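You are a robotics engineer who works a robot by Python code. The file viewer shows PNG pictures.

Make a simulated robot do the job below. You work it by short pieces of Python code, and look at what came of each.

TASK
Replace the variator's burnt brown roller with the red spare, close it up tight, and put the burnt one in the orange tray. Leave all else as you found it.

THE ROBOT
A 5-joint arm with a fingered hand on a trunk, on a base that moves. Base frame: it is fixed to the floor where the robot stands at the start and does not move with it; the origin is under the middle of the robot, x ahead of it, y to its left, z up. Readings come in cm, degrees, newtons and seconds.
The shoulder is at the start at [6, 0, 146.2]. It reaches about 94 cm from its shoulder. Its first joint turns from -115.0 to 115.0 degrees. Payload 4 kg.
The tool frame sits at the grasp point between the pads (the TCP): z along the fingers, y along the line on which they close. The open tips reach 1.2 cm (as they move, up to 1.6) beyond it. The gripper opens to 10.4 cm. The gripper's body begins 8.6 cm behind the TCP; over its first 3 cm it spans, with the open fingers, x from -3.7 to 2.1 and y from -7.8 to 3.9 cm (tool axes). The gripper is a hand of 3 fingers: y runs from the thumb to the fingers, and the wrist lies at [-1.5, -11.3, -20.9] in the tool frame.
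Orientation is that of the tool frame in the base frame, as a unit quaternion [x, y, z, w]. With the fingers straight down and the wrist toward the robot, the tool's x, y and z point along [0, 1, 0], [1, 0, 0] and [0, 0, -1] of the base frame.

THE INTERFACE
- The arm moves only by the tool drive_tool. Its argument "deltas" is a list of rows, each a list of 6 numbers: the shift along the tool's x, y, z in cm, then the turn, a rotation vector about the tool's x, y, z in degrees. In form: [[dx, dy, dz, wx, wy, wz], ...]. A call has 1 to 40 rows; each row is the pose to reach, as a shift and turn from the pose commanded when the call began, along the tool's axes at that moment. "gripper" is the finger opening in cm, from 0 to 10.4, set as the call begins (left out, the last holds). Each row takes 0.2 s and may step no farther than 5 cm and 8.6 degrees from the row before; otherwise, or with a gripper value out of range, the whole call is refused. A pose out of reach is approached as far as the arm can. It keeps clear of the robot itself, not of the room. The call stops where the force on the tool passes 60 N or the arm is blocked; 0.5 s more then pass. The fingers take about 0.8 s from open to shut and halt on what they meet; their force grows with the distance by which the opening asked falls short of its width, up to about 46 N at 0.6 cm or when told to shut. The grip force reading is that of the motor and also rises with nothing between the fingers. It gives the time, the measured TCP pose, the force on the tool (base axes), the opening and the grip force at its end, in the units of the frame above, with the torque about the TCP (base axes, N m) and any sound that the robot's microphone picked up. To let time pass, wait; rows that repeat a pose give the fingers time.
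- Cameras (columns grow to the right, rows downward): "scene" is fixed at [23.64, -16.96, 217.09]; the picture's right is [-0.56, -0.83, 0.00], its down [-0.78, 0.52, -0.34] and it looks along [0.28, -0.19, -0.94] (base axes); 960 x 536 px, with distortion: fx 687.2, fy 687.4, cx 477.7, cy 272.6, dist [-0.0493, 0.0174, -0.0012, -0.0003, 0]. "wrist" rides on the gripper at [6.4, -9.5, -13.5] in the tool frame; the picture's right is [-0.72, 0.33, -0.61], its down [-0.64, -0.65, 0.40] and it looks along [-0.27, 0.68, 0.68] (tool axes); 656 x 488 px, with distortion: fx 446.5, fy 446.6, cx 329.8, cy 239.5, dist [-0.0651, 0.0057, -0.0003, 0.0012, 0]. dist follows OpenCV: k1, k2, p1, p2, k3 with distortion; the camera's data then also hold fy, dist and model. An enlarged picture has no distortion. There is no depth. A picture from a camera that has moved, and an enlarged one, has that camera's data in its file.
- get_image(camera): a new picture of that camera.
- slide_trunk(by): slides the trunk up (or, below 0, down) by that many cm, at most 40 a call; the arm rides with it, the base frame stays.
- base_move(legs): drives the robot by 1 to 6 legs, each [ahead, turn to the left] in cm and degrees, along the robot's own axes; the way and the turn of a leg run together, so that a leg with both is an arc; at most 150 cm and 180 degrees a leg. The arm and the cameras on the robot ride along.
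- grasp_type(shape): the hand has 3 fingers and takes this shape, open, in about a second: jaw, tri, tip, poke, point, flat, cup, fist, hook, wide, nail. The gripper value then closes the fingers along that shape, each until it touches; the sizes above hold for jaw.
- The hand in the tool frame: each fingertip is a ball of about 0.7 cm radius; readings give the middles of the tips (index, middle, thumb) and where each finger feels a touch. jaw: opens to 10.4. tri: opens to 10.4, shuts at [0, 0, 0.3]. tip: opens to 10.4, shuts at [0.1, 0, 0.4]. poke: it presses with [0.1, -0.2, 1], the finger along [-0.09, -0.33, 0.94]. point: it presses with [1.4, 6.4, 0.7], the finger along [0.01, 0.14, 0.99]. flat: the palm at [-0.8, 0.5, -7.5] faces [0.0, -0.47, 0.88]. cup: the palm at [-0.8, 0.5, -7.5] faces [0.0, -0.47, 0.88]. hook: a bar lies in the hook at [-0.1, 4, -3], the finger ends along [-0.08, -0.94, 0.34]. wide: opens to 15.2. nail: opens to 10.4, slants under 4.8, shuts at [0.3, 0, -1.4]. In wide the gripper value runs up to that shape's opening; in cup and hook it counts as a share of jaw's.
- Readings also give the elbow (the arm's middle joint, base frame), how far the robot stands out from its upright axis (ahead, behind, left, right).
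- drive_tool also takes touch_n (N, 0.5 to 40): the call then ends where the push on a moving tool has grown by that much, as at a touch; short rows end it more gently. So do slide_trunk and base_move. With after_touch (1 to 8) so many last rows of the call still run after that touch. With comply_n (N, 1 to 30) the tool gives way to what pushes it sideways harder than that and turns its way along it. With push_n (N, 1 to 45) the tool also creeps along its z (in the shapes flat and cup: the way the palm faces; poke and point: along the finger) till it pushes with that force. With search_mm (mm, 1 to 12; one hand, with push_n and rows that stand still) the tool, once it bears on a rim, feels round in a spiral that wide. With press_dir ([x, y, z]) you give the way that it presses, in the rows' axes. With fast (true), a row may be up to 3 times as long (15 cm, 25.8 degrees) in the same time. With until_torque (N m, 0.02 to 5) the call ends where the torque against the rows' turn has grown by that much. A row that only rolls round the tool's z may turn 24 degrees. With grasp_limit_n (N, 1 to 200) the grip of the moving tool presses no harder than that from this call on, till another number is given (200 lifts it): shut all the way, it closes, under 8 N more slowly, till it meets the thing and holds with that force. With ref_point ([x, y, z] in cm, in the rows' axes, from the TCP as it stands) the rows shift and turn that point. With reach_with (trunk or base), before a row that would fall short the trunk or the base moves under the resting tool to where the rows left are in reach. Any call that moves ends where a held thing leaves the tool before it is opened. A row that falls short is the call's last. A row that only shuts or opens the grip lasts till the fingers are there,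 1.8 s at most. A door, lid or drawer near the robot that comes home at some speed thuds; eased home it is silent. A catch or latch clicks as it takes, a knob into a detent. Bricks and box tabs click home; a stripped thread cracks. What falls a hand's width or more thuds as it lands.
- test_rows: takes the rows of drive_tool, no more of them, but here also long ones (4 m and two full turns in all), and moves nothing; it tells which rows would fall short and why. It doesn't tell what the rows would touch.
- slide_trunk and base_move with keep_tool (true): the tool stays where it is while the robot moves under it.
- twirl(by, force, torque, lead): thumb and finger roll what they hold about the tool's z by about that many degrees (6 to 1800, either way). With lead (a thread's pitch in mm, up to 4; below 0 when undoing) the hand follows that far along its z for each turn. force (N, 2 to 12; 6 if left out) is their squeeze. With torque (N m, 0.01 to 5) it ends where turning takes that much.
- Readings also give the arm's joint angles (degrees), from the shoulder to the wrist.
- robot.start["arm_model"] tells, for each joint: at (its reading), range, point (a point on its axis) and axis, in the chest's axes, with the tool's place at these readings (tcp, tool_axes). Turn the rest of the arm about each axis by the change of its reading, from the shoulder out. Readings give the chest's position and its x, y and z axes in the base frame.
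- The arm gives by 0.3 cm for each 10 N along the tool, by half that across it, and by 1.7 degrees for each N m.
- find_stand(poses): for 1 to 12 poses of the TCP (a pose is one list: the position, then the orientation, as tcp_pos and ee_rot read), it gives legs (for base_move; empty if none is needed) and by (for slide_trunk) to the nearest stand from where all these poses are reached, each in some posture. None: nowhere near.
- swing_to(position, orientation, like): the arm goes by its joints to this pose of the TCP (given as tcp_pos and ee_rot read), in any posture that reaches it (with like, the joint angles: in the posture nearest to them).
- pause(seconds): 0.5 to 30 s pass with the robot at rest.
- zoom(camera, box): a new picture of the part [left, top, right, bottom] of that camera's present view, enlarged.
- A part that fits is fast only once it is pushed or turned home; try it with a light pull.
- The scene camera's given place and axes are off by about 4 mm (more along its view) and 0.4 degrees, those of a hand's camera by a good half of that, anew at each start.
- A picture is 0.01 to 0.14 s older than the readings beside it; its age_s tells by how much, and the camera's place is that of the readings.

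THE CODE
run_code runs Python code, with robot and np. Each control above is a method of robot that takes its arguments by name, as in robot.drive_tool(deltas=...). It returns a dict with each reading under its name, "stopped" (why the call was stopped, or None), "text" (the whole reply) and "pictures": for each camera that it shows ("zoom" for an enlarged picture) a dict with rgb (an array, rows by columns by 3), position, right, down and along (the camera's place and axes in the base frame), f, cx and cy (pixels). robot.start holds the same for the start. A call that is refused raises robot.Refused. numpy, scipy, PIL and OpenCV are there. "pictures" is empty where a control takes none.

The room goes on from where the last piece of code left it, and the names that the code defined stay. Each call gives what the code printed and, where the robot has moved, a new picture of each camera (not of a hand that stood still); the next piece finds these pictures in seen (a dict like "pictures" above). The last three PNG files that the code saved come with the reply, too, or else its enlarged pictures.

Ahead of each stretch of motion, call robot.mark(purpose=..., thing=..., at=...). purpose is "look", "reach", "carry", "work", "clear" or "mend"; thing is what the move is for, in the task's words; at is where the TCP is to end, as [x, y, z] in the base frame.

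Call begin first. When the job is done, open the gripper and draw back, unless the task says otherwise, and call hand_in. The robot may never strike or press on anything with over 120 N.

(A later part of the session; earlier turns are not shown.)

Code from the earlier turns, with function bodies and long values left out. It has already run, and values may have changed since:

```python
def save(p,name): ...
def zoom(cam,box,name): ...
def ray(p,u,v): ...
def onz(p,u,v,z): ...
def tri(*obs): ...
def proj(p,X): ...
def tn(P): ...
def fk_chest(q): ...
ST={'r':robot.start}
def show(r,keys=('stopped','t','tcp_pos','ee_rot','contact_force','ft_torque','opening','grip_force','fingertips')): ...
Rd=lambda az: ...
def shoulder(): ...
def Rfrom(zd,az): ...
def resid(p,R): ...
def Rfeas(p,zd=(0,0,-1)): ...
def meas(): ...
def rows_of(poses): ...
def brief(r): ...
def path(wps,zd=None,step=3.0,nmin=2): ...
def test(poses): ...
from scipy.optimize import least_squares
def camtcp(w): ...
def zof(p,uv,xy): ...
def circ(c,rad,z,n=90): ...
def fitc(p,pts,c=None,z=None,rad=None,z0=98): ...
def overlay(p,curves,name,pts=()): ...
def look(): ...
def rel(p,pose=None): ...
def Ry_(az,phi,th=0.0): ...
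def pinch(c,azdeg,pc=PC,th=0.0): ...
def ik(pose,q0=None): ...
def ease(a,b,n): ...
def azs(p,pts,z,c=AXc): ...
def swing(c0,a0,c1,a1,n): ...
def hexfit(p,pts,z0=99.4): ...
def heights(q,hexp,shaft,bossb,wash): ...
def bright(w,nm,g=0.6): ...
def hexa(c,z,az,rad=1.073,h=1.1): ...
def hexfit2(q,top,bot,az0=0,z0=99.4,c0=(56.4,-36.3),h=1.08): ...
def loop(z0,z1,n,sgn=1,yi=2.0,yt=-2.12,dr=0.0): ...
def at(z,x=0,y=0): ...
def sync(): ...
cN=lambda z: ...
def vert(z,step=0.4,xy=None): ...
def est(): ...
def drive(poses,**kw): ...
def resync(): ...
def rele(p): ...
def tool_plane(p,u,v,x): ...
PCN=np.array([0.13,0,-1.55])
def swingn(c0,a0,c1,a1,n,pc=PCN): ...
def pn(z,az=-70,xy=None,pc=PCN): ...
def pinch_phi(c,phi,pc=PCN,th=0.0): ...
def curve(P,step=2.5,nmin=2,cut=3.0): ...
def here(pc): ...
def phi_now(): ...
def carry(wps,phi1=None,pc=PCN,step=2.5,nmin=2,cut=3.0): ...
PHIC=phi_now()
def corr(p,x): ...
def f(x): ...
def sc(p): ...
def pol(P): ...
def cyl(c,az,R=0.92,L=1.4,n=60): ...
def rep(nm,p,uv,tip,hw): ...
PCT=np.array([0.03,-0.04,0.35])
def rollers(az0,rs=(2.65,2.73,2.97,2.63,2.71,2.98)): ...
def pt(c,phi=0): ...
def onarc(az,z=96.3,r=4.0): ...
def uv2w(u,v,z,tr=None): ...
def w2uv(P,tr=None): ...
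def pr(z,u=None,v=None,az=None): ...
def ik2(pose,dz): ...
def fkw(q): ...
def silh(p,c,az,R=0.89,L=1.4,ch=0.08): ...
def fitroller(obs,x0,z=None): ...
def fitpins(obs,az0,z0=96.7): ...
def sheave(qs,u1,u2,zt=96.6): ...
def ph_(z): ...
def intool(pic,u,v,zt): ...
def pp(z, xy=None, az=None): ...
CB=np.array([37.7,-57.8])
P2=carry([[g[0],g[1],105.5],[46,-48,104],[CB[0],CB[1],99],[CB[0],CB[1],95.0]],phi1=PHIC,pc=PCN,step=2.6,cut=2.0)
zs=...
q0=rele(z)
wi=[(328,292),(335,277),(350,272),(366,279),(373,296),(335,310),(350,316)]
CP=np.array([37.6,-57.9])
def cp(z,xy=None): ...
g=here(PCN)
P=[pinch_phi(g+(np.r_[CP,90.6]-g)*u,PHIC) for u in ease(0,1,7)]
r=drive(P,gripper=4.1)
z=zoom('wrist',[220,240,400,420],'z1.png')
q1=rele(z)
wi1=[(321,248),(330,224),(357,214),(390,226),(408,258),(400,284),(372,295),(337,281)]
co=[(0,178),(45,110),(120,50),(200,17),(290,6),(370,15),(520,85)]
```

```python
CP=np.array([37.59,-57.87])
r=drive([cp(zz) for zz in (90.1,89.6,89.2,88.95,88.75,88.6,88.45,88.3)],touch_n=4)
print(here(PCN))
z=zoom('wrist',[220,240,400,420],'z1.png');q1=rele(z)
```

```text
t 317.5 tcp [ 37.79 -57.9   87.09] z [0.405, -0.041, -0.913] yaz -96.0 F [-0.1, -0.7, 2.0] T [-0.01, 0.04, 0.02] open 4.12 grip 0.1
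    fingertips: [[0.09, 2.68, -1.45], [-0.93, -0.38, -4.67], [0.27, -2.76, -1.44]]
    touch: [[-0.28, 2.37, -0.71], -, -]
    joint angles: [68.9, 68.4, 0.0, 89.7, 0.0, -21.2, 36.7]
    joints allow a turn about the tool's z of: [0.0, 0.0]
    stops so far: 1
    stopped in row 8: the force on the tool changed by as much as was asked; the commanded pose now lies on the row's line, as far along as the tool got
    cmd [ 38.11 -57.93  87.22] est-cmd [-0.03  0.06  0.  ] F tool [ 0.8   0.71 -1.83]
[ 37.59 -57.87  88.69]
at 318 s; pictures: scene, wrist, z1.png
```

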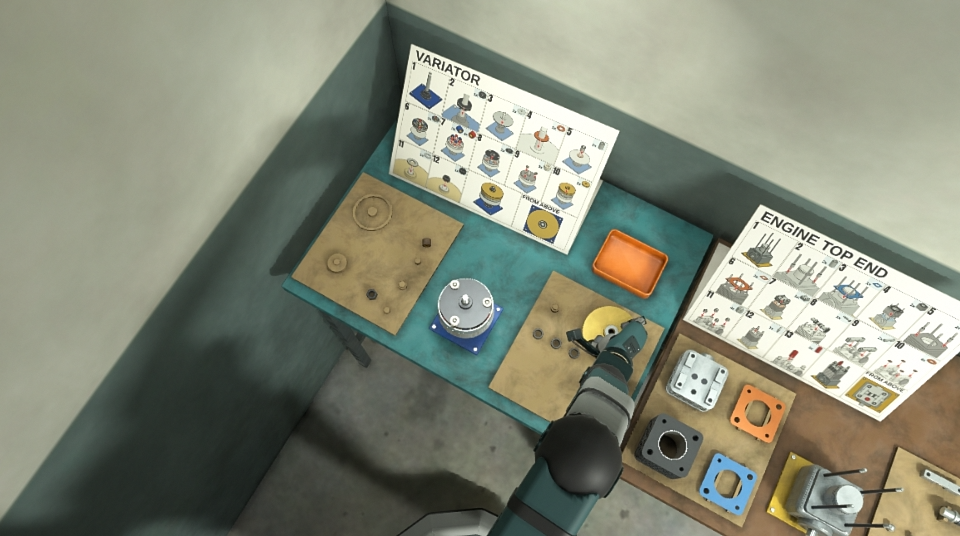

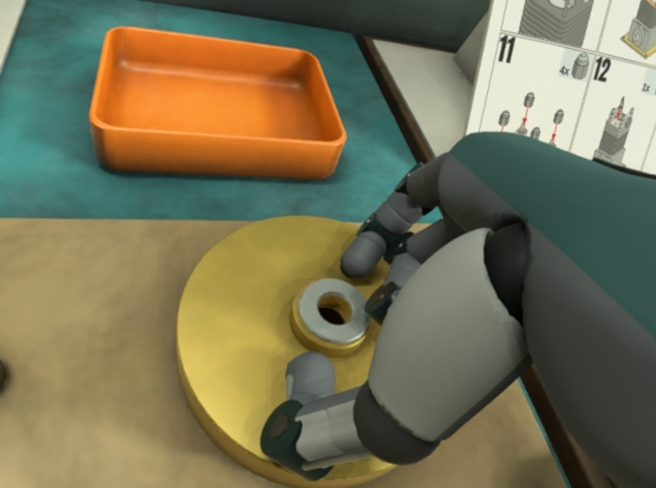

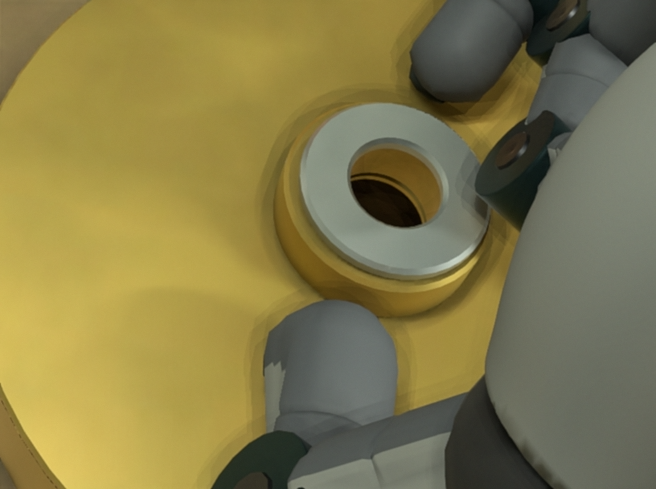

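```python
r=drive([cp(88.5),cp(88.46)])
r=drive([cp(88.46)],gripper=0,grasp_limit_n=28)
if r['grip_force']<24: r=drive([cp(88.46)]*3)
z=zoom('wrist',[220,240,400,420],'z1.png');q1=rele(z)
```

```text
t 318.2 tcp [ 37.77 -57.92  87.1 ] z [0.405, -0.043, -0.913] yaz -96.0 F [0.2, -0.1, 3.9] T [-0.01, 0.03, 0.01] open 4.15 grip 0.0
    fingertips: [[0.09, 2.68, -1.45], [-0.93, -0.38, -4.67], [0.19, -2.77, -1.5]]
    touch: [[-0.38, 2.27, -0.72], -, [-0.42, -2.97, -0.79]]
    joint angles: [68.9, 68.5, 0.0, 89.5, 0.0, -21.2, 36.7]
    joints allow a turn about the tool's z of: [0.0, 0.0]
    stops so far: 1
    cmd [ 38.11 -57.93  86.99] est-cmd [ 0.01 -0.04  0.23] F tool [ 1.8   0.08 -3.47]
t 318.9 tcp [ 37.75 -57.9   87.05] z [0.405, -0.041, -0.913] yaz -96.1 F [-0.6, 0.6, 3.9] T [0.06, 0.02, 0.01] open 3.12 grip 0.1
    mean force: [-0.42, 0.1, 4.56]
    fingertips: [[0.3, 1.92, -1.4], [-0.93, -0.38, -4.67], [0.22, -2.51, -1.49]]
    touch: [[-0.11, 1.49, -1.0], -, [-0.13, -2.78, -0.8]]
    joint angles: [68.9, 68.6, 0.0, 89.5, 0.0, -21.1, 36.7]
    joints allow a turn about the tool's z of: [0.0, 0.0]
    stops so far: 1
    cmd [ 38.11 -57.93  86.99] est-cmd [-0.03  0.06  0.09] F tool [ 1.49 -0.05 -4.33]
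t 320.0 tcp [ 37.73 -57.92  87.11] z [0.405, -0.041, -0.913] yaz -96.1 F [-1.4, 0.2, 4.5] T [0.05, 0.0, 0.0] open 2.18 grip 28.1
    mean force: [-0.69, 0.36, 3.95]
    fingertips: [[0.29, 1.77, -1.28], [-0.96, -0.41, -5.3], [0.32, -2.1, -1.5]]
    touch: [[-0.08, 1.32, -0.93], -, [0.03, -1.46, -0.87]]
    joint angles: [68.9, 68.5, 0.0, 89.5, 0.0, -21.2, 36.7]
    joints allow a turn about the tool's z of: [0.0, 0.0]
    stops so far: 1
    cmd [ 38.11 -57.93  86.99] est-cmd [ 0.01 -0.04  0.23] F tool [ 0.96 -0.28 -3.9 ]
at 320 s; pictures: scene, wrist, z1.png
```

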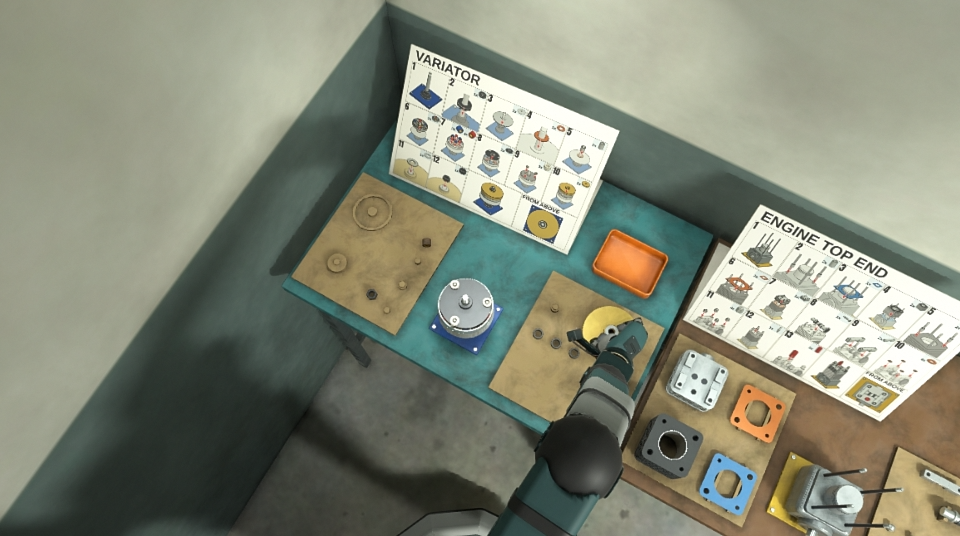

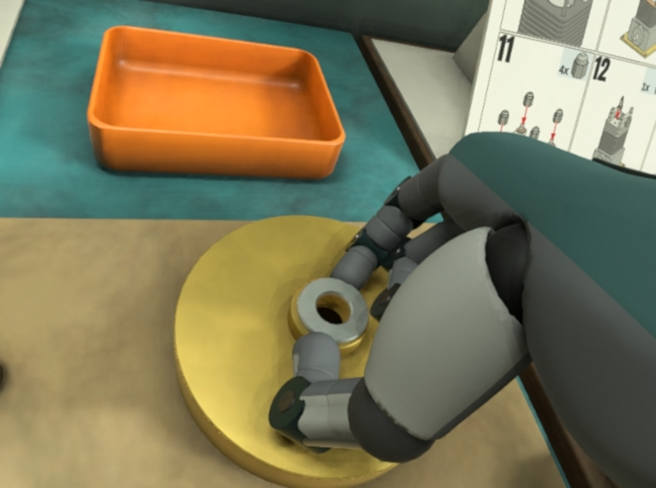

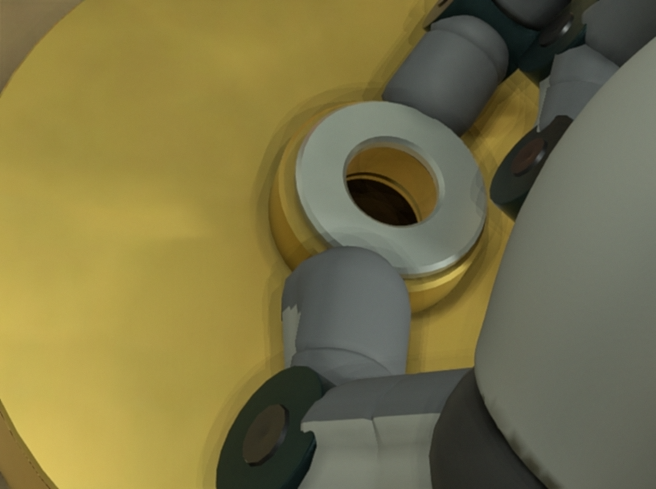

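```python
robot.mark(purpose='carry',thing='variator cover with its washer',at=pinch_phi([56.44,-36.48,97.8],PHIC)[0].tolist())
r=drive([cp(zz) for zz in (88.62,88.85,89.15,89.55,90.05,90.6,91.0)])
z=zoom('wrist',[150,190,450,488],'z1.png');q1=rele(z)
```

```text
t 321.8 tcp [ 37.73 -58.01  89.44] z [0.405, -0.041, -0.913] yaz -96.1 F [-0.4, 0.4, -2.2] T [-0.02, 0.0, 0.0] open 2.04 grip 27.9
    fingertips: [[0.41, 1.72, -1.26], [-0.91, -0.13, -5.9], [0.33, -2.03, -1.48]]
    touch: [[0.13, 1.28, -0.78], -, [-0.03, -1.59, -0.82]]
    joint angles: [68.9, 64.9, 0.0, 91.9, 0.0, -19.9, 36.7]
    joints allow a turn about the tool's z of: [0.0, 0.0]
    stops so far: 1
    cmd [ 38.11 -57.93  89.53] est-cmd [ 0.01 -0.03  0.07] F tool [-1.31 -0.36  1.82]
at 322 s; pictures: scene, wrist, z1.png
```

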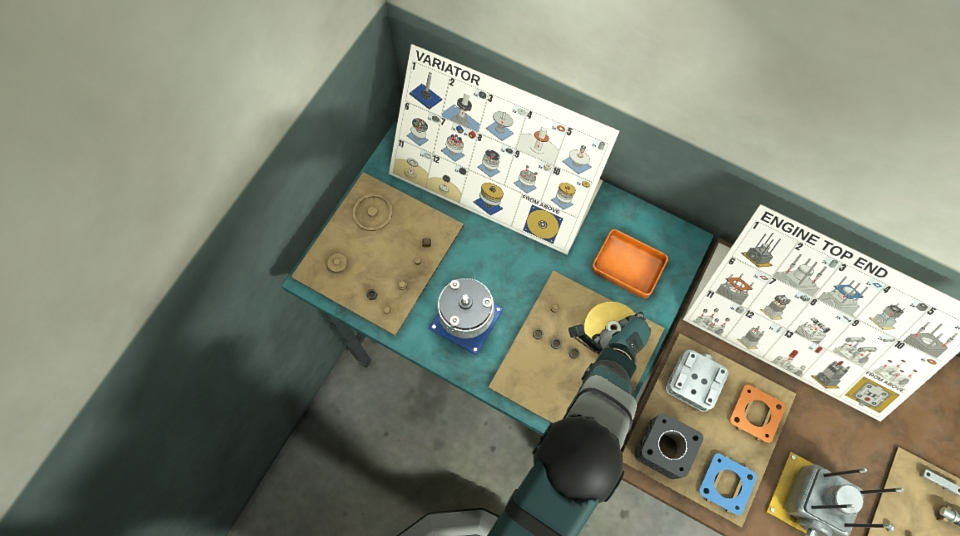

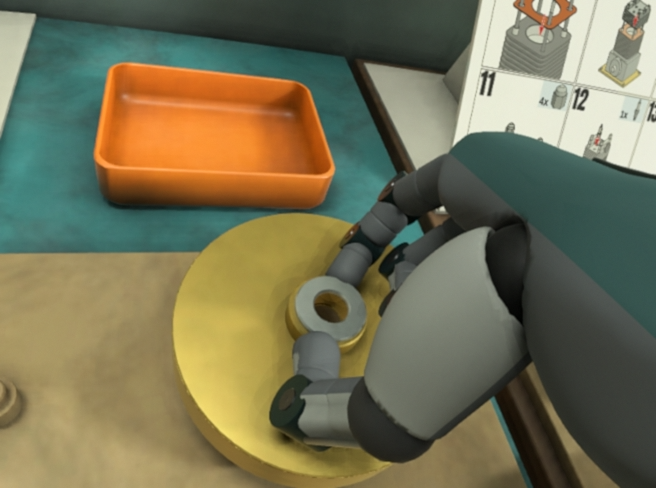

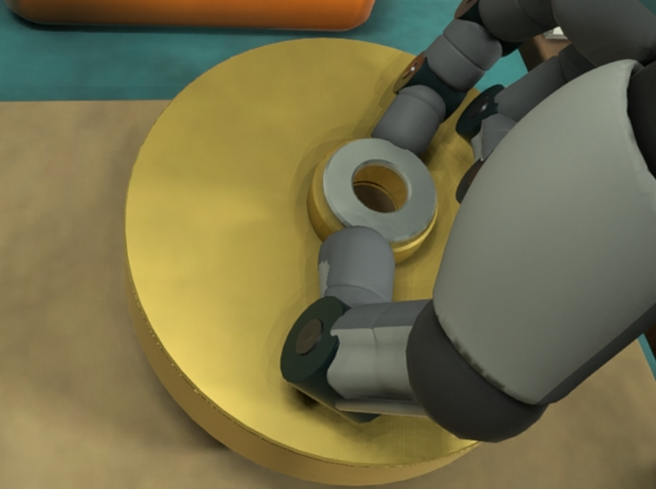

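```python
p,R=est();pz=(p+R@PCN)
wi=[(352,182),(360,165),(379,159),(401,168),(411,189),(404,207),(385,214),(362,203)]
co=[(126,215),(137,160),(175,100),(240,55),(320,38),(380,46),(135,280),(185,375),(280,447),(370,465),(440,456)]
print(pz)
for dz in (0.3,0.4,0.5): print('washer',fitc(q1,wi,z=pz[2]+dz))
for dz in (-0.9,-0.8,-0.7): print('cover',fitc(q1,co,z=pz[2]+dz))
CXY=np.array([56.44,-36.48])
g=here(PCN)
P=carry([[g[0],g[1],97],[46,-47.5,103.6],[CXY[0],CXY[1],103.6],[CXY[0],CXY[1],101.8]],phi1=PHIC,pc=PCN,step=1.8,cut=2.5)
for p,R in P: c=p+R@PCN;print(np.round(c,1),pol(c)[0],end=' | ')
r=drive(P)
z=zoom('wrist',[150,190,450,488],'z1.png');q1=rele(z)
```

```text
[ 37.6  -57.91  91.07]
washer (array([ 37.88, -57.83]), 91.37, 0.701, 0.02)
washer (array([ 37.89, -57.76]), 91.47, 0.696, 0.02)
washer (array([ 37.9 , -57.69]), 91.57, 0.691, 0.02)
cover (array([ 37.88, -57.88]), 90.17, 5.46, 0.055)
cover (array([ 37.89, -57.82]), 90.27, 5.422, 0.054)
cover (array([ 37.9 , -57.75]), 90.37, 5.384, 0.054)
[ 37.6 -57.9  91.1] 28.67 | [ 37.6 -57.9  91.4] 28.67 | [ 37.6 -57.9  92. ] 28.67 | [ 37.6 -57.9  92.7] 28.67 | [ 37.6 -57.9  93.5] 28.65 | [ 37.7 -57.8  94.5] 28.56 | [ 37.9 -57.5  95.7] 28.25 | [ 38.3 -57.   96.7] 27.6 | [ 38.9 -56.2  97.7] 26.57 | [ 39.7 -55.3  98.5] 25.33 | [ 40.6 -54.2  99.3] 23.97 | [ 41.5 -53.1 100. ] 22.53 | [ 42.4 -51.9 100.8] 21.01 | [ 43.4 -50.7 101.5] 19.45 | [ 44.4 -49.5 102.2] 17.85 | [ 45.5 -48.2 102.8] 16.2 | [ 46.6 -46.9 103.2] 14.51 | [ 47.8 -45.7 103.4] 12.81 | [ 48.9 -44.4 103.5] 11.13 | [ 50.  -43.3 103.6] 9.49 | [ 51.1 -42.1 103.6] 7.93 | [ 52.1 -41.  103.6] 6.44 | [ 53.1 -40.  103.6] 5.04 | [ 54.  -39.1 103.5] 3.76 | [ 54.8 -38.3 103.5] 2.6 | [ 55.5 -37.5 103.4] 1.59 | [ 56.  -36.9 103.2] 0.75 | [ 56.4 -36.5 102.7] 0.25 | [ 56.4 -36.5 102.2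] 0.18 | [ 56.4 -36.5 101.9] 0.18 | [ 56.4 -36.5 101.8] 0.18 | t 328.4 tcp [ 56.57 -36.39 100.29] z [0.383, 0.14, -0.913] yaz -70.2 F [0.4, 0.9, -2.2] T [0.02, 0.01, -0.02] open 2.0 grip 27.8
    fingertips: [[0.5, 1.78, -1.29], [-0.91, -0.13, -5.9], [0.49, -1.99, -1.38]]
    touch: [[0.7, 1.33, -0.82], -, [0.26, -1.55, -0.95]]
    joint angles: [42.9, 44.7, 0.0, 111.2, 0.0, -19.0, 37.0]
    joints allow a turn about the tool's z of: [0.0, 0.0]
    stops so far: 1
    cmd [ 56.93 -36.3  100.33] est-cmd [-0.06 -0.1   0.04] F tool [-0.28 -0.71  2.29]
at 328 s; pictures: scene, wrist, z1.png
```

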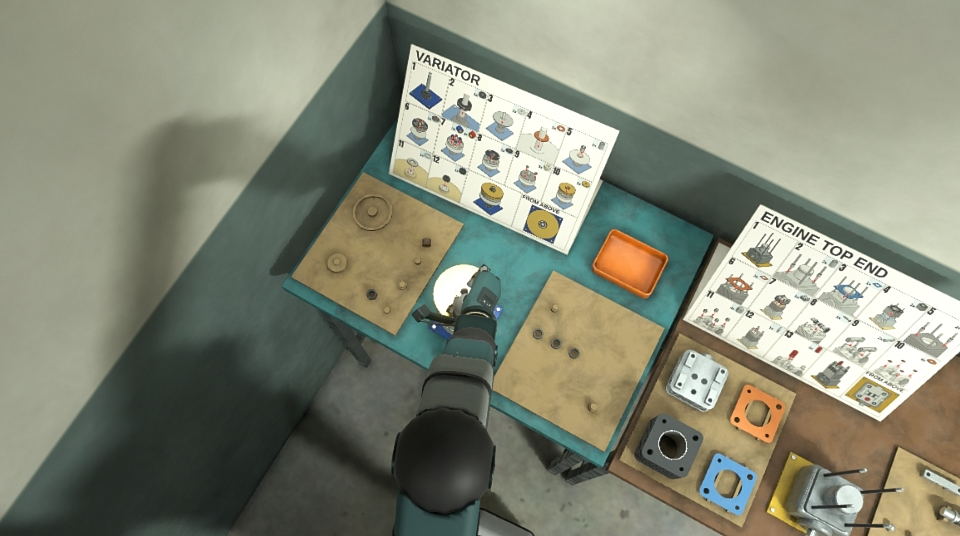

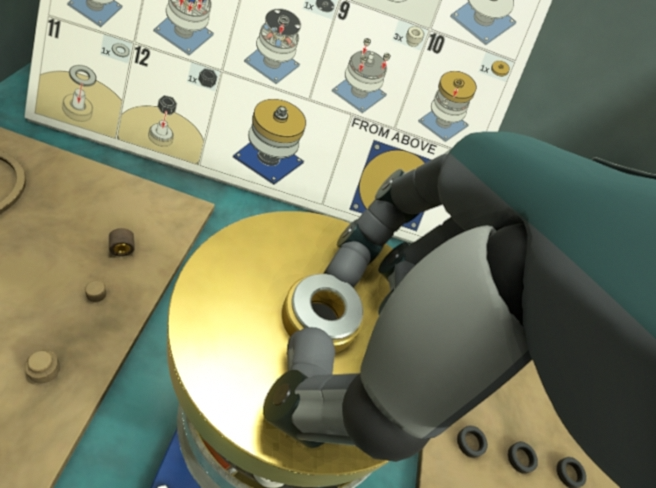

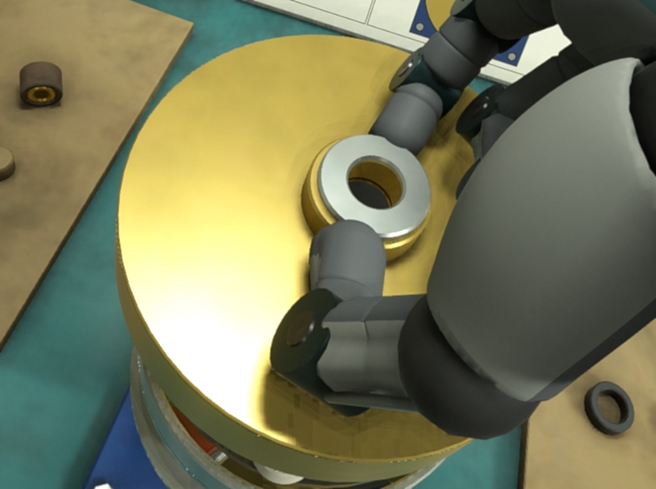

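```python
p,R=est();pz=(p+R@PCN);print(pz)
z2=zoom('wrist',[275,260,385,360],'z2.png');q2_=rele(z2)
co=[(118,215),(128,160),(165,100),(235,50),(315,35),(375,43),(127,275),(178,368),(272,441),(360,460),(430,452)]
for dz in (-0.9,-0.8,-0.7): print('cover',fitc(q1,co,z=pz[2]+dz))
zs=zoom('scene',[425,255,505,335],'z3.png')
```

```text
[ 56.39 -36.58 101.84]
cover (array([ 56.82, -36.4 ]), 100.94, 5.464, 0.044)
cover (array([ 56.8 , -36.34]), 101.04, 5.426, 0.044)
cover (array([ 56.78, -36.28]), 101.14, 5.388, 0.043)
at 328 s; pictures: z2.png, z3.png
```

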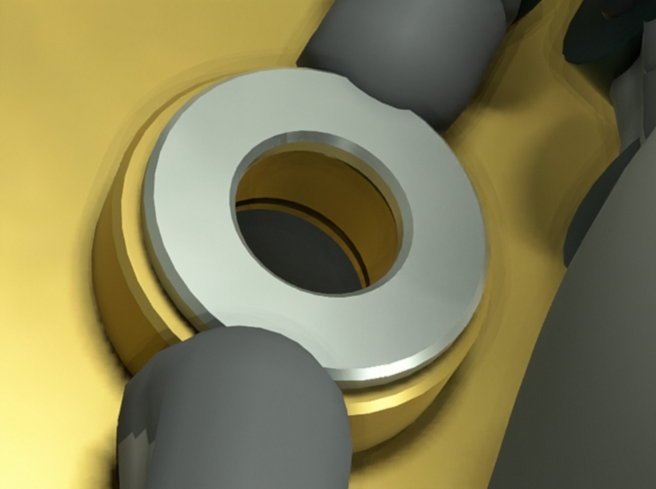

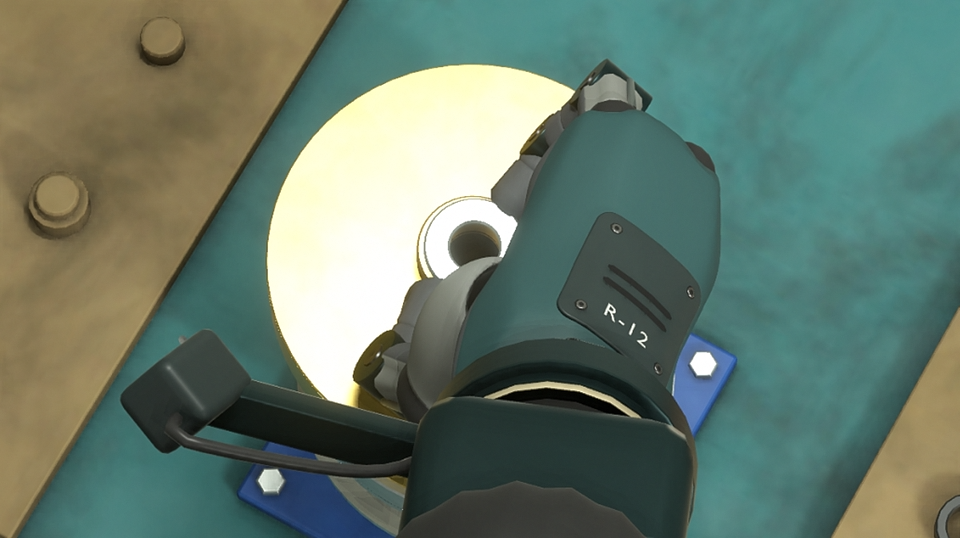

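```python
qs=sc(zs)
wi=[(230,200),(243,158),(275,135),(310,130),(360,146),(398,184),(412,230),(398,272),(365,293),(325,297),(275,276),(243,240)]
wo=[(153,190),(170,125),(225,80),(300,68),(450,150),(485,245),(470,315),(420,355),(360,368),(175,272)]
ws=[(448,246),(455,228),(474,220),(494,229),(501,245)]
for zz in (102.1,102.2,102.3,102.4): print(zz,fitc(q2_,wi,z=zz),fitc(q2_,wo,z=zz),fitc(qs,ws,z=zz)[::2])
cs=[(267,250),(280,180),(320,120),(390,78),(470,64),(540,76),(575,91),(283,325)]
for zz in (101.0,101.1,101.2): print(fitc(qs,cs,z=zz))
```

```text
102.1 (array([ 56.76, -36.4 ]), 102.1, 0.707, 0.021) (array([ 56.76, -36.39]), 102.1, 1.291, 0.034) (array([ 56.74, -36.33]), 0.697)
102.2 (array([ 56.74, -36.33]), 102.2, 0.702, 0.02) (array([ 56.74, -36.33]), 102.2, 1.281, 0.033) (array([ 56.71, -36.31]), 0.696)
102.3 (array([ 56.72, -36.26]), 102.3, 0.696, 0.02) (array([ 56.72, -36.26]), 102.3, 1.271, 0.033) (array([ 56.68, -36.29]), 0.695)
102.4 (array([ 56.69, -36.2 ]), 102.4, 0.691, 0.02) (array([ 56.69, -36.19]), 102.4, 1.262, 0.033) (array([ 56.65, -36.28]), 0.695)
(array([ 57.13, -36.27]), 101.0, 5.271, 0.054)
(array([ 57.1 , -36.25]), 101.1, 5.266, 0.054)
(array([ 57.07, -36.23]), 101.2, 5.262, 0.054)
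at 328 s; pictures: none, as the robot has not moved
```

```python
def fitring(obs,R0,x0):
    def f(x):
        n=np.array([x[3],x[4],1.]);n/=np.linalg.norm(n);o=[]
        for p,pts,rad,dz,wt in obs:
            c=x[:3]+n*dz
            for u,v in pts:
                O,d=ray(p,u,v);t=((c-O)@n)/(d@n);o.append(wt*(np.linalg.norm(O+t*d-c)-(x[5] if rad is None else rad)))
        o.append(0.3*(x[5]-R0));return o
    s=least_squares(f,list(x0)+[0,0,R0]);return s.x[:3],np.degrees(s.x[3:5]),s.x[5],np.abs(s.fun).max()
print(fitring([(q1,co,None,0,1),(qs,cs,None,0,1),(q2_,wi,0.697,1.15,1),(q2_,wo,1.276,1.15,1),(qs,ws,0.697,1.15,1)],5.4,[56.8,-36.3,101.1]))
print(fitring([(q1,co,None,0,1),(qs,cs,None,0,1)],5.4,[56.8,-36.3,101.1]))
print(fitring([(q1,co,None,0,1)],5.4,[56.8,-36.3,101.1]))
```

```text
(array([ 56.79, -36.31, 101.03]), array([-2.45, -1.94]), np.float64(5.425290799430847), np.float64(0.15651597845998833))
(array([ 56.85, -36.33, 100.94]), array([-2.27, -1.5 ]), np.float64(5.420362739285462), np.float64(0.1447198272595811))
(array([ 56.81, -36.33, 100.92]), array([-2.25, -0.15]), np.float64(5.392758319386493), np.float64(0.029862786911536432))
at 328 s; pictures: none, as the robot has not moved
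```

```python
p,R=est();PCV=R.T@(np.array([56.78,-36.31,101.1])-p);print(PCV)
PH2=PHIC-2.0;SXY=np.array([56.47,-36.33])
def cv(z,xy=None,phi=None): xy=SXY if xy is None else xy;return pinch_phi([xy[0],xy[1],z],PH2 if phi is None else phi,PCV)
P=[cv(100.85,[56.62,-36.29],PHIC-1),cv(100.6),cv(100.3),cv(100.05),cv(99.8),cv(99.55),cv(99.3),cv(99.05)]
r=drive(P,touch_n=2.8)
print(here(PCV))
z2=zoom('wrist',[275,260,385,360],'z2.png');q2_=rele(z2)
zs=zoom('scene',[425,255,505,335],'z3.png')
```

```text
[ 0.25 -0.12 -0.68]
t 330.3 tcp [ 56.26 -36.53  98.35] z [0.353, 0.137, -0.925] yaz -68.4 F [-0.1, 0.2, -1.5] T [0.0, -0.03, 0.01] open 2.0 grip 28.2
    fingertips: [[0.5, 1.78, -1.29], [-0.91, -0.13, -5.9], [0.49, -1.99, -1.38]]
    touch: [[0.75, 1.35, -0.86], -, [0.28, -1.56, -0.9]]
    joint angles: [43.1, 47.3, 0.0, 110.1, 0.0, -19.9, 34.2]
    joints allow a turn about the tool's z of: [0.0, 0.0]
    stops so far: 1
    cmd [ 56.54 -36.43  98.32] est-cmd [ 0.   -0.09  0.11] F tool [-0.59 -0.22  1.38]
[ 56.47 -36.33  99.05]
at 330 s; pictures: scene, wrist, z2.png, z3.png
```

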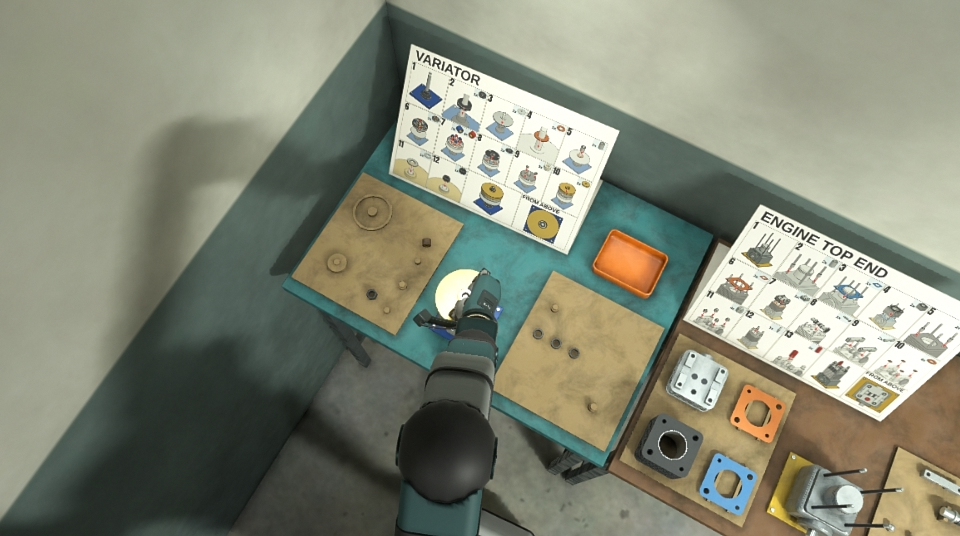

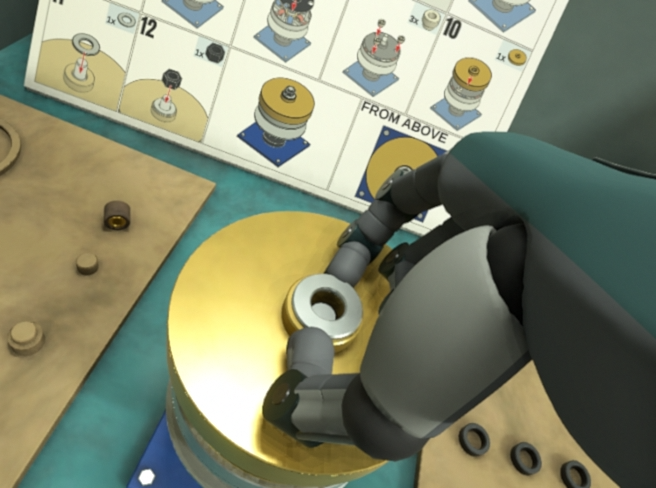

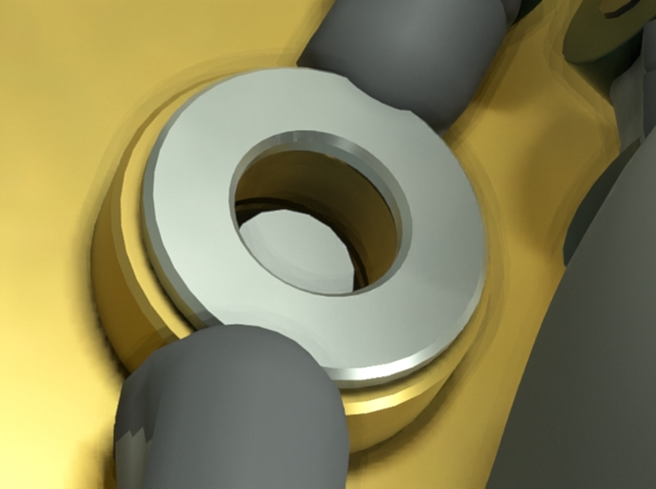

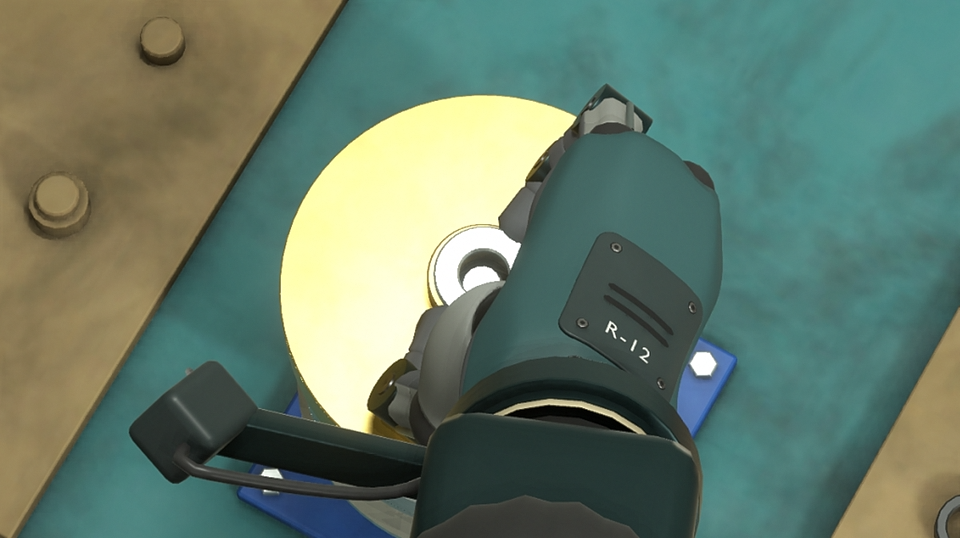

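```python
qs=sc(zs);p,R=est();c=p+R@PCV;print(c)
st=[(240,226),(260,213),(288,209),(320,220),(345,248),(355,285)]
print('shaft',fitc(q2_,st,z=99.6,rad=0.492))
print('washer',fitc(q2_,wi,z=c[2]+1.15))
print('scene washer',fitc(qs,[(457,273),(464,256),(484,248),(503,256),(509,268),(463,290)],z=c[2]+1.15), 'shaft',fitc(qs,[(462,283),(468,271),(482,266),(494,270),(499,279)],z=99.6,rad=0.492))
```

```text
[ 56.47 -36.42  99.16]
shaft (array([ 56.43, -36.33]), 99.6, 0.492, 0.014)
washer (array([ 56.45, -36.39]), 100.31, 0.701, 0.012)
scene washer (array([ 56.46, -36.39]), 100.31, 0.708, 0.007) shaft (array([ 56.46, -36.31]), 99.6, 0.492, 0.017)
at 330 s; pictures: none, as the robot has not moved
```

```python
SXY=np.array([56.46,-36.27])
P=[cv(zz) for zz in (98.85,98.6,98.35,98.1,97.85,97.6,97.4,97.2,97.05,96.9)]
r=drive(P,touch_n=3.5)
print(here(PCV))
z2=zoom('wrist',[275,260,385,360],'z2.png');q2_=rele(z2)
zs=zoom('scene',[425,255,505,335],'z3.png')
```

```text
t 332.9 tcp [ 56.21 -36.51  96.25] z [0.353, 0.14, -0.925] yaz -68.3 F [1.5, -0.4, -1.7] T [-0.01, 0.02, 0.01] open 2.01 grip 27.9
    fingertips: [[0.51, 1.64, -1.31], [-0.91, -0.13, -5.9], [0.65, -1.97, -1.42]]
    touch: [[0.67, 1.26, -0.75], -, [0.32, -1.41, -0.92]]
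    joint angles: [43.1, 50.3, 0.0, 109.1, 0.0, -21.8, 34.2]
    joints allow a turn about the tool's z of: [0.0, 0.0]
    stops so far: 1
    stopped in row 10: the force on the tool changed by as much as was asked; the commanded pose now lies on the row's line, as far along as the tool got
    cmd [ 56.53 -36.37  96.36] est-cmd [-0.07 -0.07  0.  ] F tool [0.51 0.93 2.05]
[ 56.46 -36.27  97.09]
at 333 s; pictures: scene, wrist, z2.png, z3.png
```

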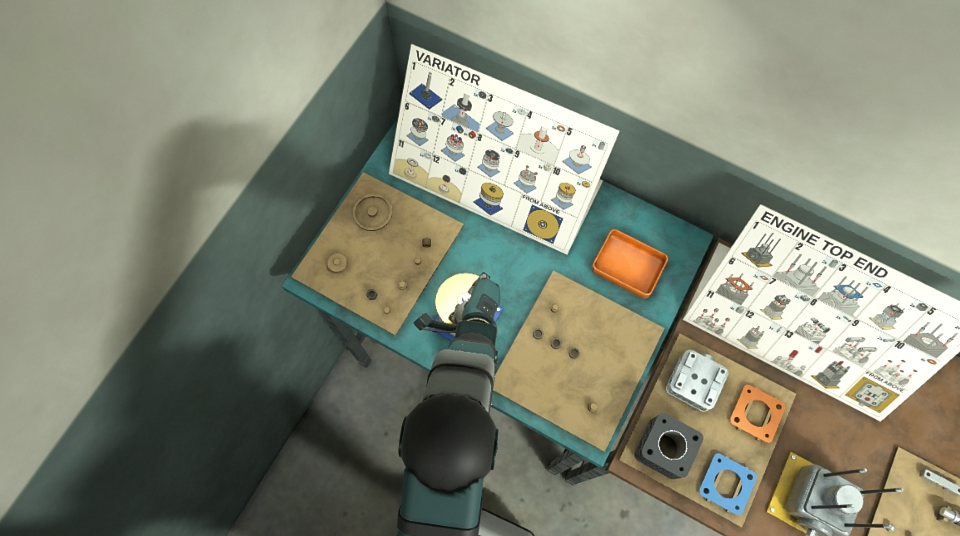

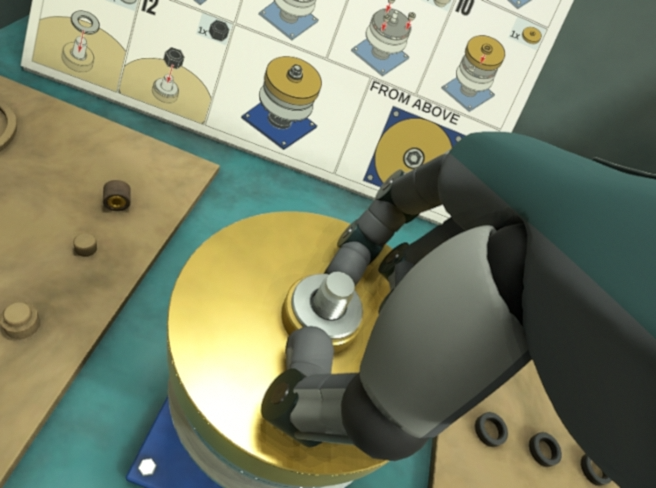

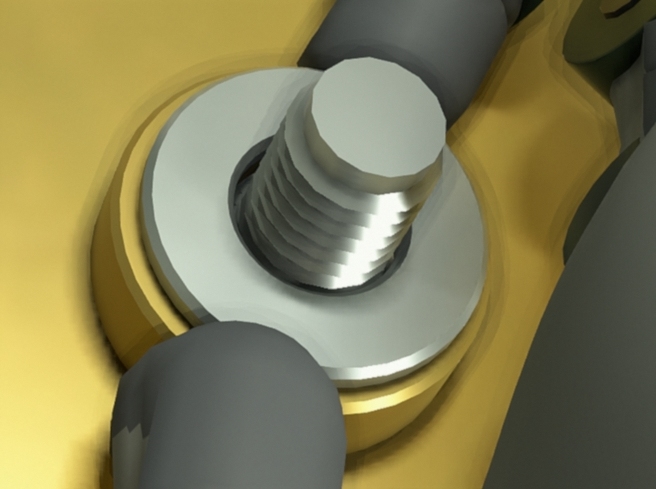

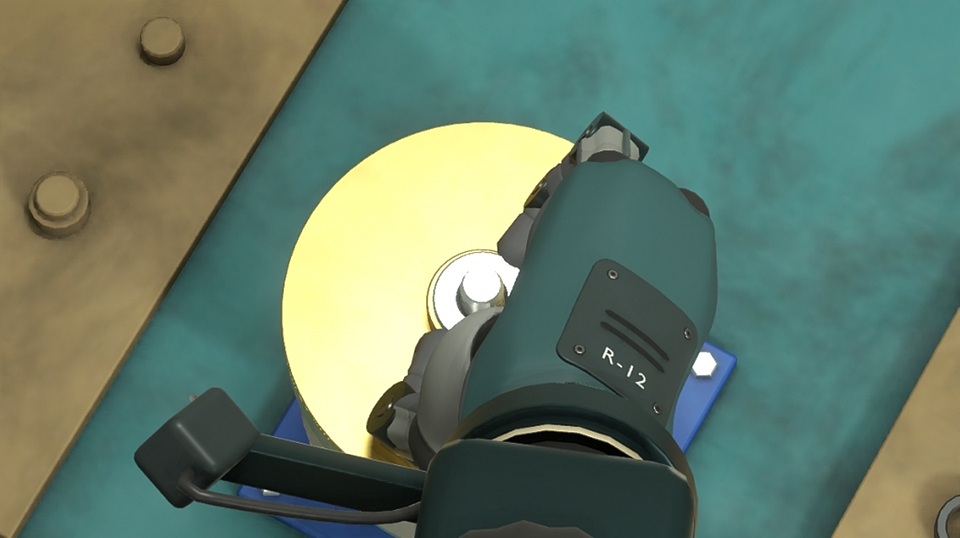

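```python
robot.mark(purpose='clear',thing='variator cover',at=cv(101.0)[0].tolist())
r=drive([cv(97.09)],gripper=4.2)
if r['opening']<3.8: r=drive([cv(97.12)]*2)
NM=np.array([70.88,-23.21])
if r['opening']>3.6:
    r=drive([cv(zz) for zz in (97.35,97.9,98.7,99.7)])
    robot.mark(purpose='reach',thing='nut',at=[NM[0],NM[1],87.3])
    g=here(PCT)
    P=carry([[g[0],g[1],103],[66,-27.5,101],[NM[0],NM[1],96],[NM[0],NM[1],91.5]],phi1=0,pc=PCT,step=2.6,cut=2.0)
    for p,R in P: c=p+R@PCT;print(np.round(c,1),pol(c)[0],end=' | ')
    r=drive(P)
    r=robot.grasp_type(shape='tip');ST['r']=r;brief(r)
    zs=zoom('scene',[432,270,498,338],'z3.png')
    z=zoom('wrist',[190,280,350,440],'z1.png');q0=rele(z);bright(z,'z1.png')
```

```text
t 334.2 tcp [ 56.22 -36.51  96.28] z [0.353, 0.139, -0.925] yaz -68.5 F [-0.2, -0.5, 1.2] T [0.06, 0.02, -0.01] open 4.22 grip 0.1
    mean force: [0.21, 0.15, 0.41]
    fingertips: [[0.06, 2.87, -1.37], [-0.89, -0.46, -4.85], [0.17, -2.91, -1.51]]
    touch: [-, -, [-0.17, -2.41, -0.68]]
    joint angles: [43.1, 50.2, 0.0, 109.0, 0.0, -21.8, 34.3]
    joints allow a turn about the tool's z of: [0.0, 0.0]
    stops so far: 1
    cmd [ 56.53 -36.37  96.36] est-cmd [ 0.04 -0.17  0.16] F tool [ 0.39 -0.06 -0.28]
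t 335.5 tcp [ 56.05 -36.36  99.07] z [0.355, 0.14, -0.924] yaz -68.3 F [-0.2, 0.7, 0.3] T [0.02, 0.01, -0.01] open 4.2 grip 0.0
    fingertips: [[0.06, 2.87, -1.37], [-0.89, -0.49, -4.69], [0.17, -2.91, -1.51]]
    joint angles: [43.0, 46.1, 0.0, 110.8, 0.0, -19.4, 34.3]
    joints allow a turn about the tool's z of: [0.0, 0.0]
    stops so far: 1
    cmd [ 56.53 -36.37  98.97] est-cmd [-0.03  0.04  0.18] F tool [ 0.18 -0.72 -0.25]
[ 56.7 -36.3  98.9] 0.19 | [ 56.7 -36.3  99.7] 0.19 | [ 56.7 -36.2 101. ] 0.25 | [ 57.3 -35.7 102.3] 1.06 | [ 58.7 -34.4 102.4] 2.96 | [ 60.3 -32.9 102.2] 5.11 | [ 62.  -31.3 101.9] 7.42 | [ 63.7 -29.7 101.4] 9.82 | [ 65.5 -28.  100.8] 12.21 | [ 67.1 -26.6  99.7] 14.41 | [ 68.5 -25.3  98.4] 16.34 | [ 69.7 -24.2  96.9] 17.94 | [ 70.6 -23.5  95.4] 19.04 | [ 70.8 -23.2  93.8] 19.42 | [ 70.9 -23.2  92.6] 19.46 | [ 70.9 -23.2  91.8] 19.46 | [ 70.9 -23.2  91.5] 19.46 | t 339.4 tcp [ 70.6  -23.19  91.62] z [-0.002, 0.003, -1.0] yaz -22.8 F [-0.7, 1.3, 0.0] T [-0.04, 0.0, -0.06] open 4.2 grip 0.0
    fingertips: [[0.06, 2.87, -1.37], [-0.89, -0.49, -4.69], [0.17, -2.91, -1.51]]
    joint angles: [24.0, 61.8, 0.0, 86.5, 0.0, -5.1, 0.4]
    joints allow a turn about the tool's z of: [0.0, 0.0]
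    stops so far: 1
    cmd [ 70.91 -23.25  91.85] est-cmd [-0.12  0.05 -0.05] F tool [ 0.93 -1.15  0.  ]
t 340.3 tcp [ 70.59 -23.2   91.63] z [-0.002, 0.003, -1.0] yaz -22.8 F [-0.3, 0.0, 0.0] T [0.0, 0.01, 0.02] open 9.78 grip 0.0
    fingertips: [[0.02, 5.69, 0.34], [-0.89, -0.49, -4.69], [0.22, -5.76, 0.21]]
    joint angles: [24.0, 61.7, 0.0, 86.5, 0.0, -5.1, 0.4]
    stops so far: 1
at 341 s; pictures: scene, wrist, z3.png, z1.png
```

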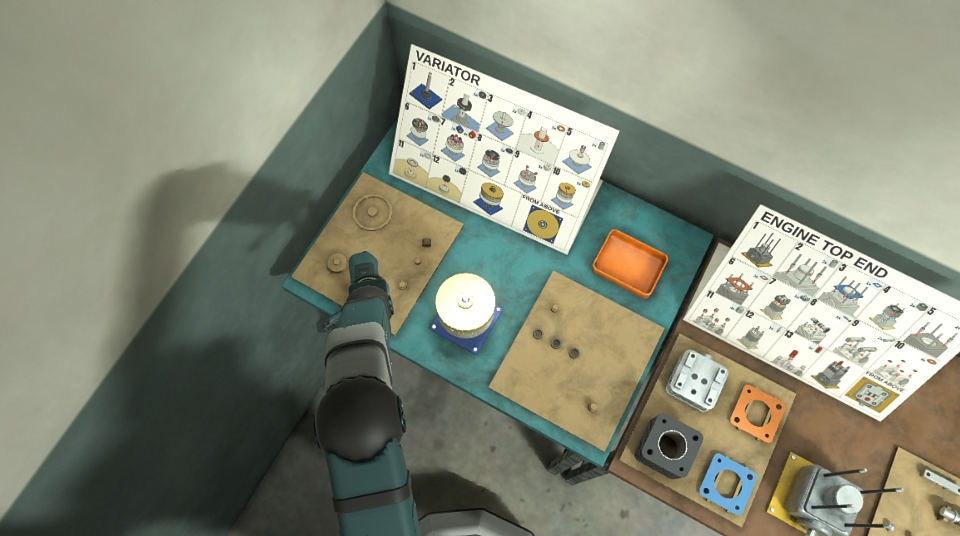

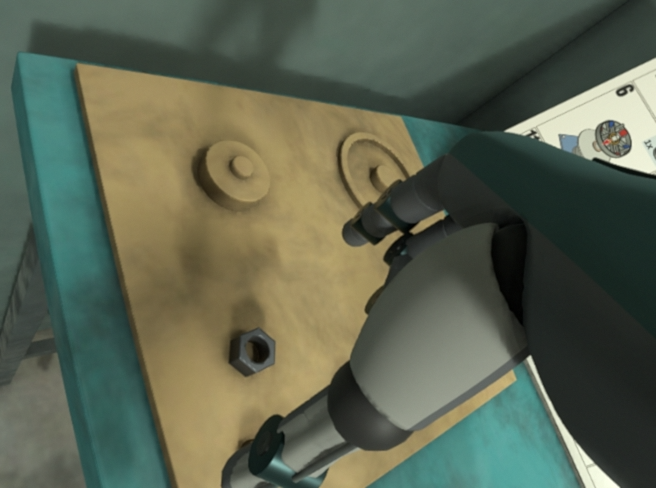

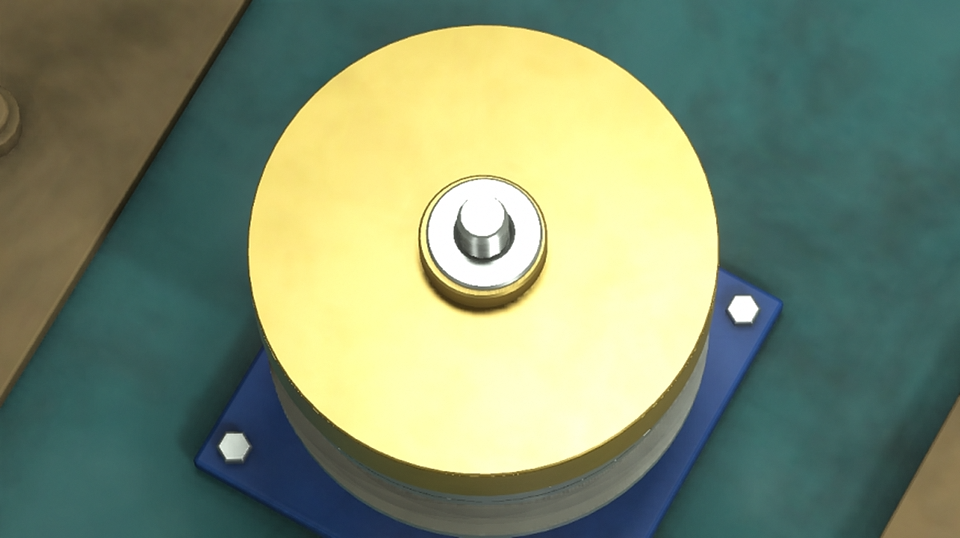

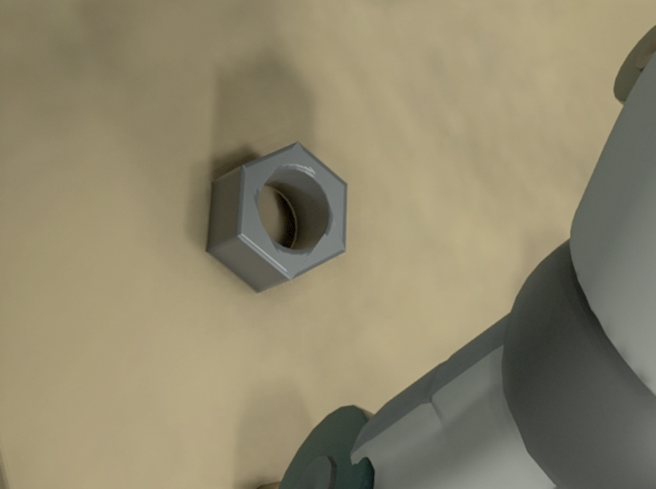

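```python
top=[(298,143),(347,183),(346,251),(291,280),(239,235),(243,166)];bot=[(211,183),(206,251),(258,292)]
print(hexfit2(q0,top,bot,az0=4.5,z0=87.25,c0=NM))
qs=sc(zs)
print('cover',fitc(qs,[(248,250),(275,145),(360,58),(485,25),(600,55),(690,145),(719,250),(690,355),(600,445),(485,474),(360,440),(275,350)],c=(56.45,-36.35)))
print('cover',fitc(qs,[(248,250),(275,145),(360,58),(485,25),(600,55),(690,145),(719,250),(690,355),(600,445),(485,474),(360,440),(275,350)],z=97.1))
print('washer',fitc(qs,[(428,232),(445,194),(484,178),(524,194),(541,232),(524,271),(484,286),(445,271)],z=98.25))
```

```text
(array([ 70.97, -23.32,  87.23,   4.  ]), 1.0)
cover (array([ 56.45, -36.35]), 97.15, 5.455, 0.063)
cover (array([ 56.48, -36.33]), 97.1, 5.457, 0.045)
washer (array([ 56.43, -36.36]), 98.25, 1.302, 0.009)
at 341 s; pictures: none, as the robot has not moved
```

```python
NM=np.array([70.94,-23.28])
def nm(z): return pinch([NM[0],NM[1],z],-26,PCT)[0]
print(pinch([NM[0],NM[1],87],-26,PCT)[1])
r=drive([nm(zz) for zz in (91.2,90.6,89.8,89.0,88.3,87.8,87.4,87.15,87.0,86.9)],gripper=2.8,touch_n=3)
z=zoom('wrist',[240,260,380,400],'z1.png');q1=rele(z);bright(z,'z1.png');print(here(PCT))
```

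```text
2.3920533605296894
t 345.5 tcp [ 70.47 -23.35  87.3 ] z [0.019, 0.033, -0.999] yaz -25.8 F [0.4, -0.5, -0.2] T [0.01, 0.03, 0.01] open 2.88 grip 0.0
    fingertips: [[0.06, 2.18, 0.38], [-0.89, -0.49, -4.69], [-0.02, -2.17, 0.31]]
    joint angles: [24.2, 68.2, 0.0, 82.6, 0.0, -8.0, 3.8]
    joints allow a turn about the tool's z of: [0.0, 0.0]
    stops so far: 1
    cmd [ 70.96 -23.34  87.25] est-cmd [0.01 0.04 0.15] F tool [-0.28  0.58  0.19]
[ 70.94 -23.28  86.9 ]
at 346 s; pictures: scene, wrist, z1.png
```

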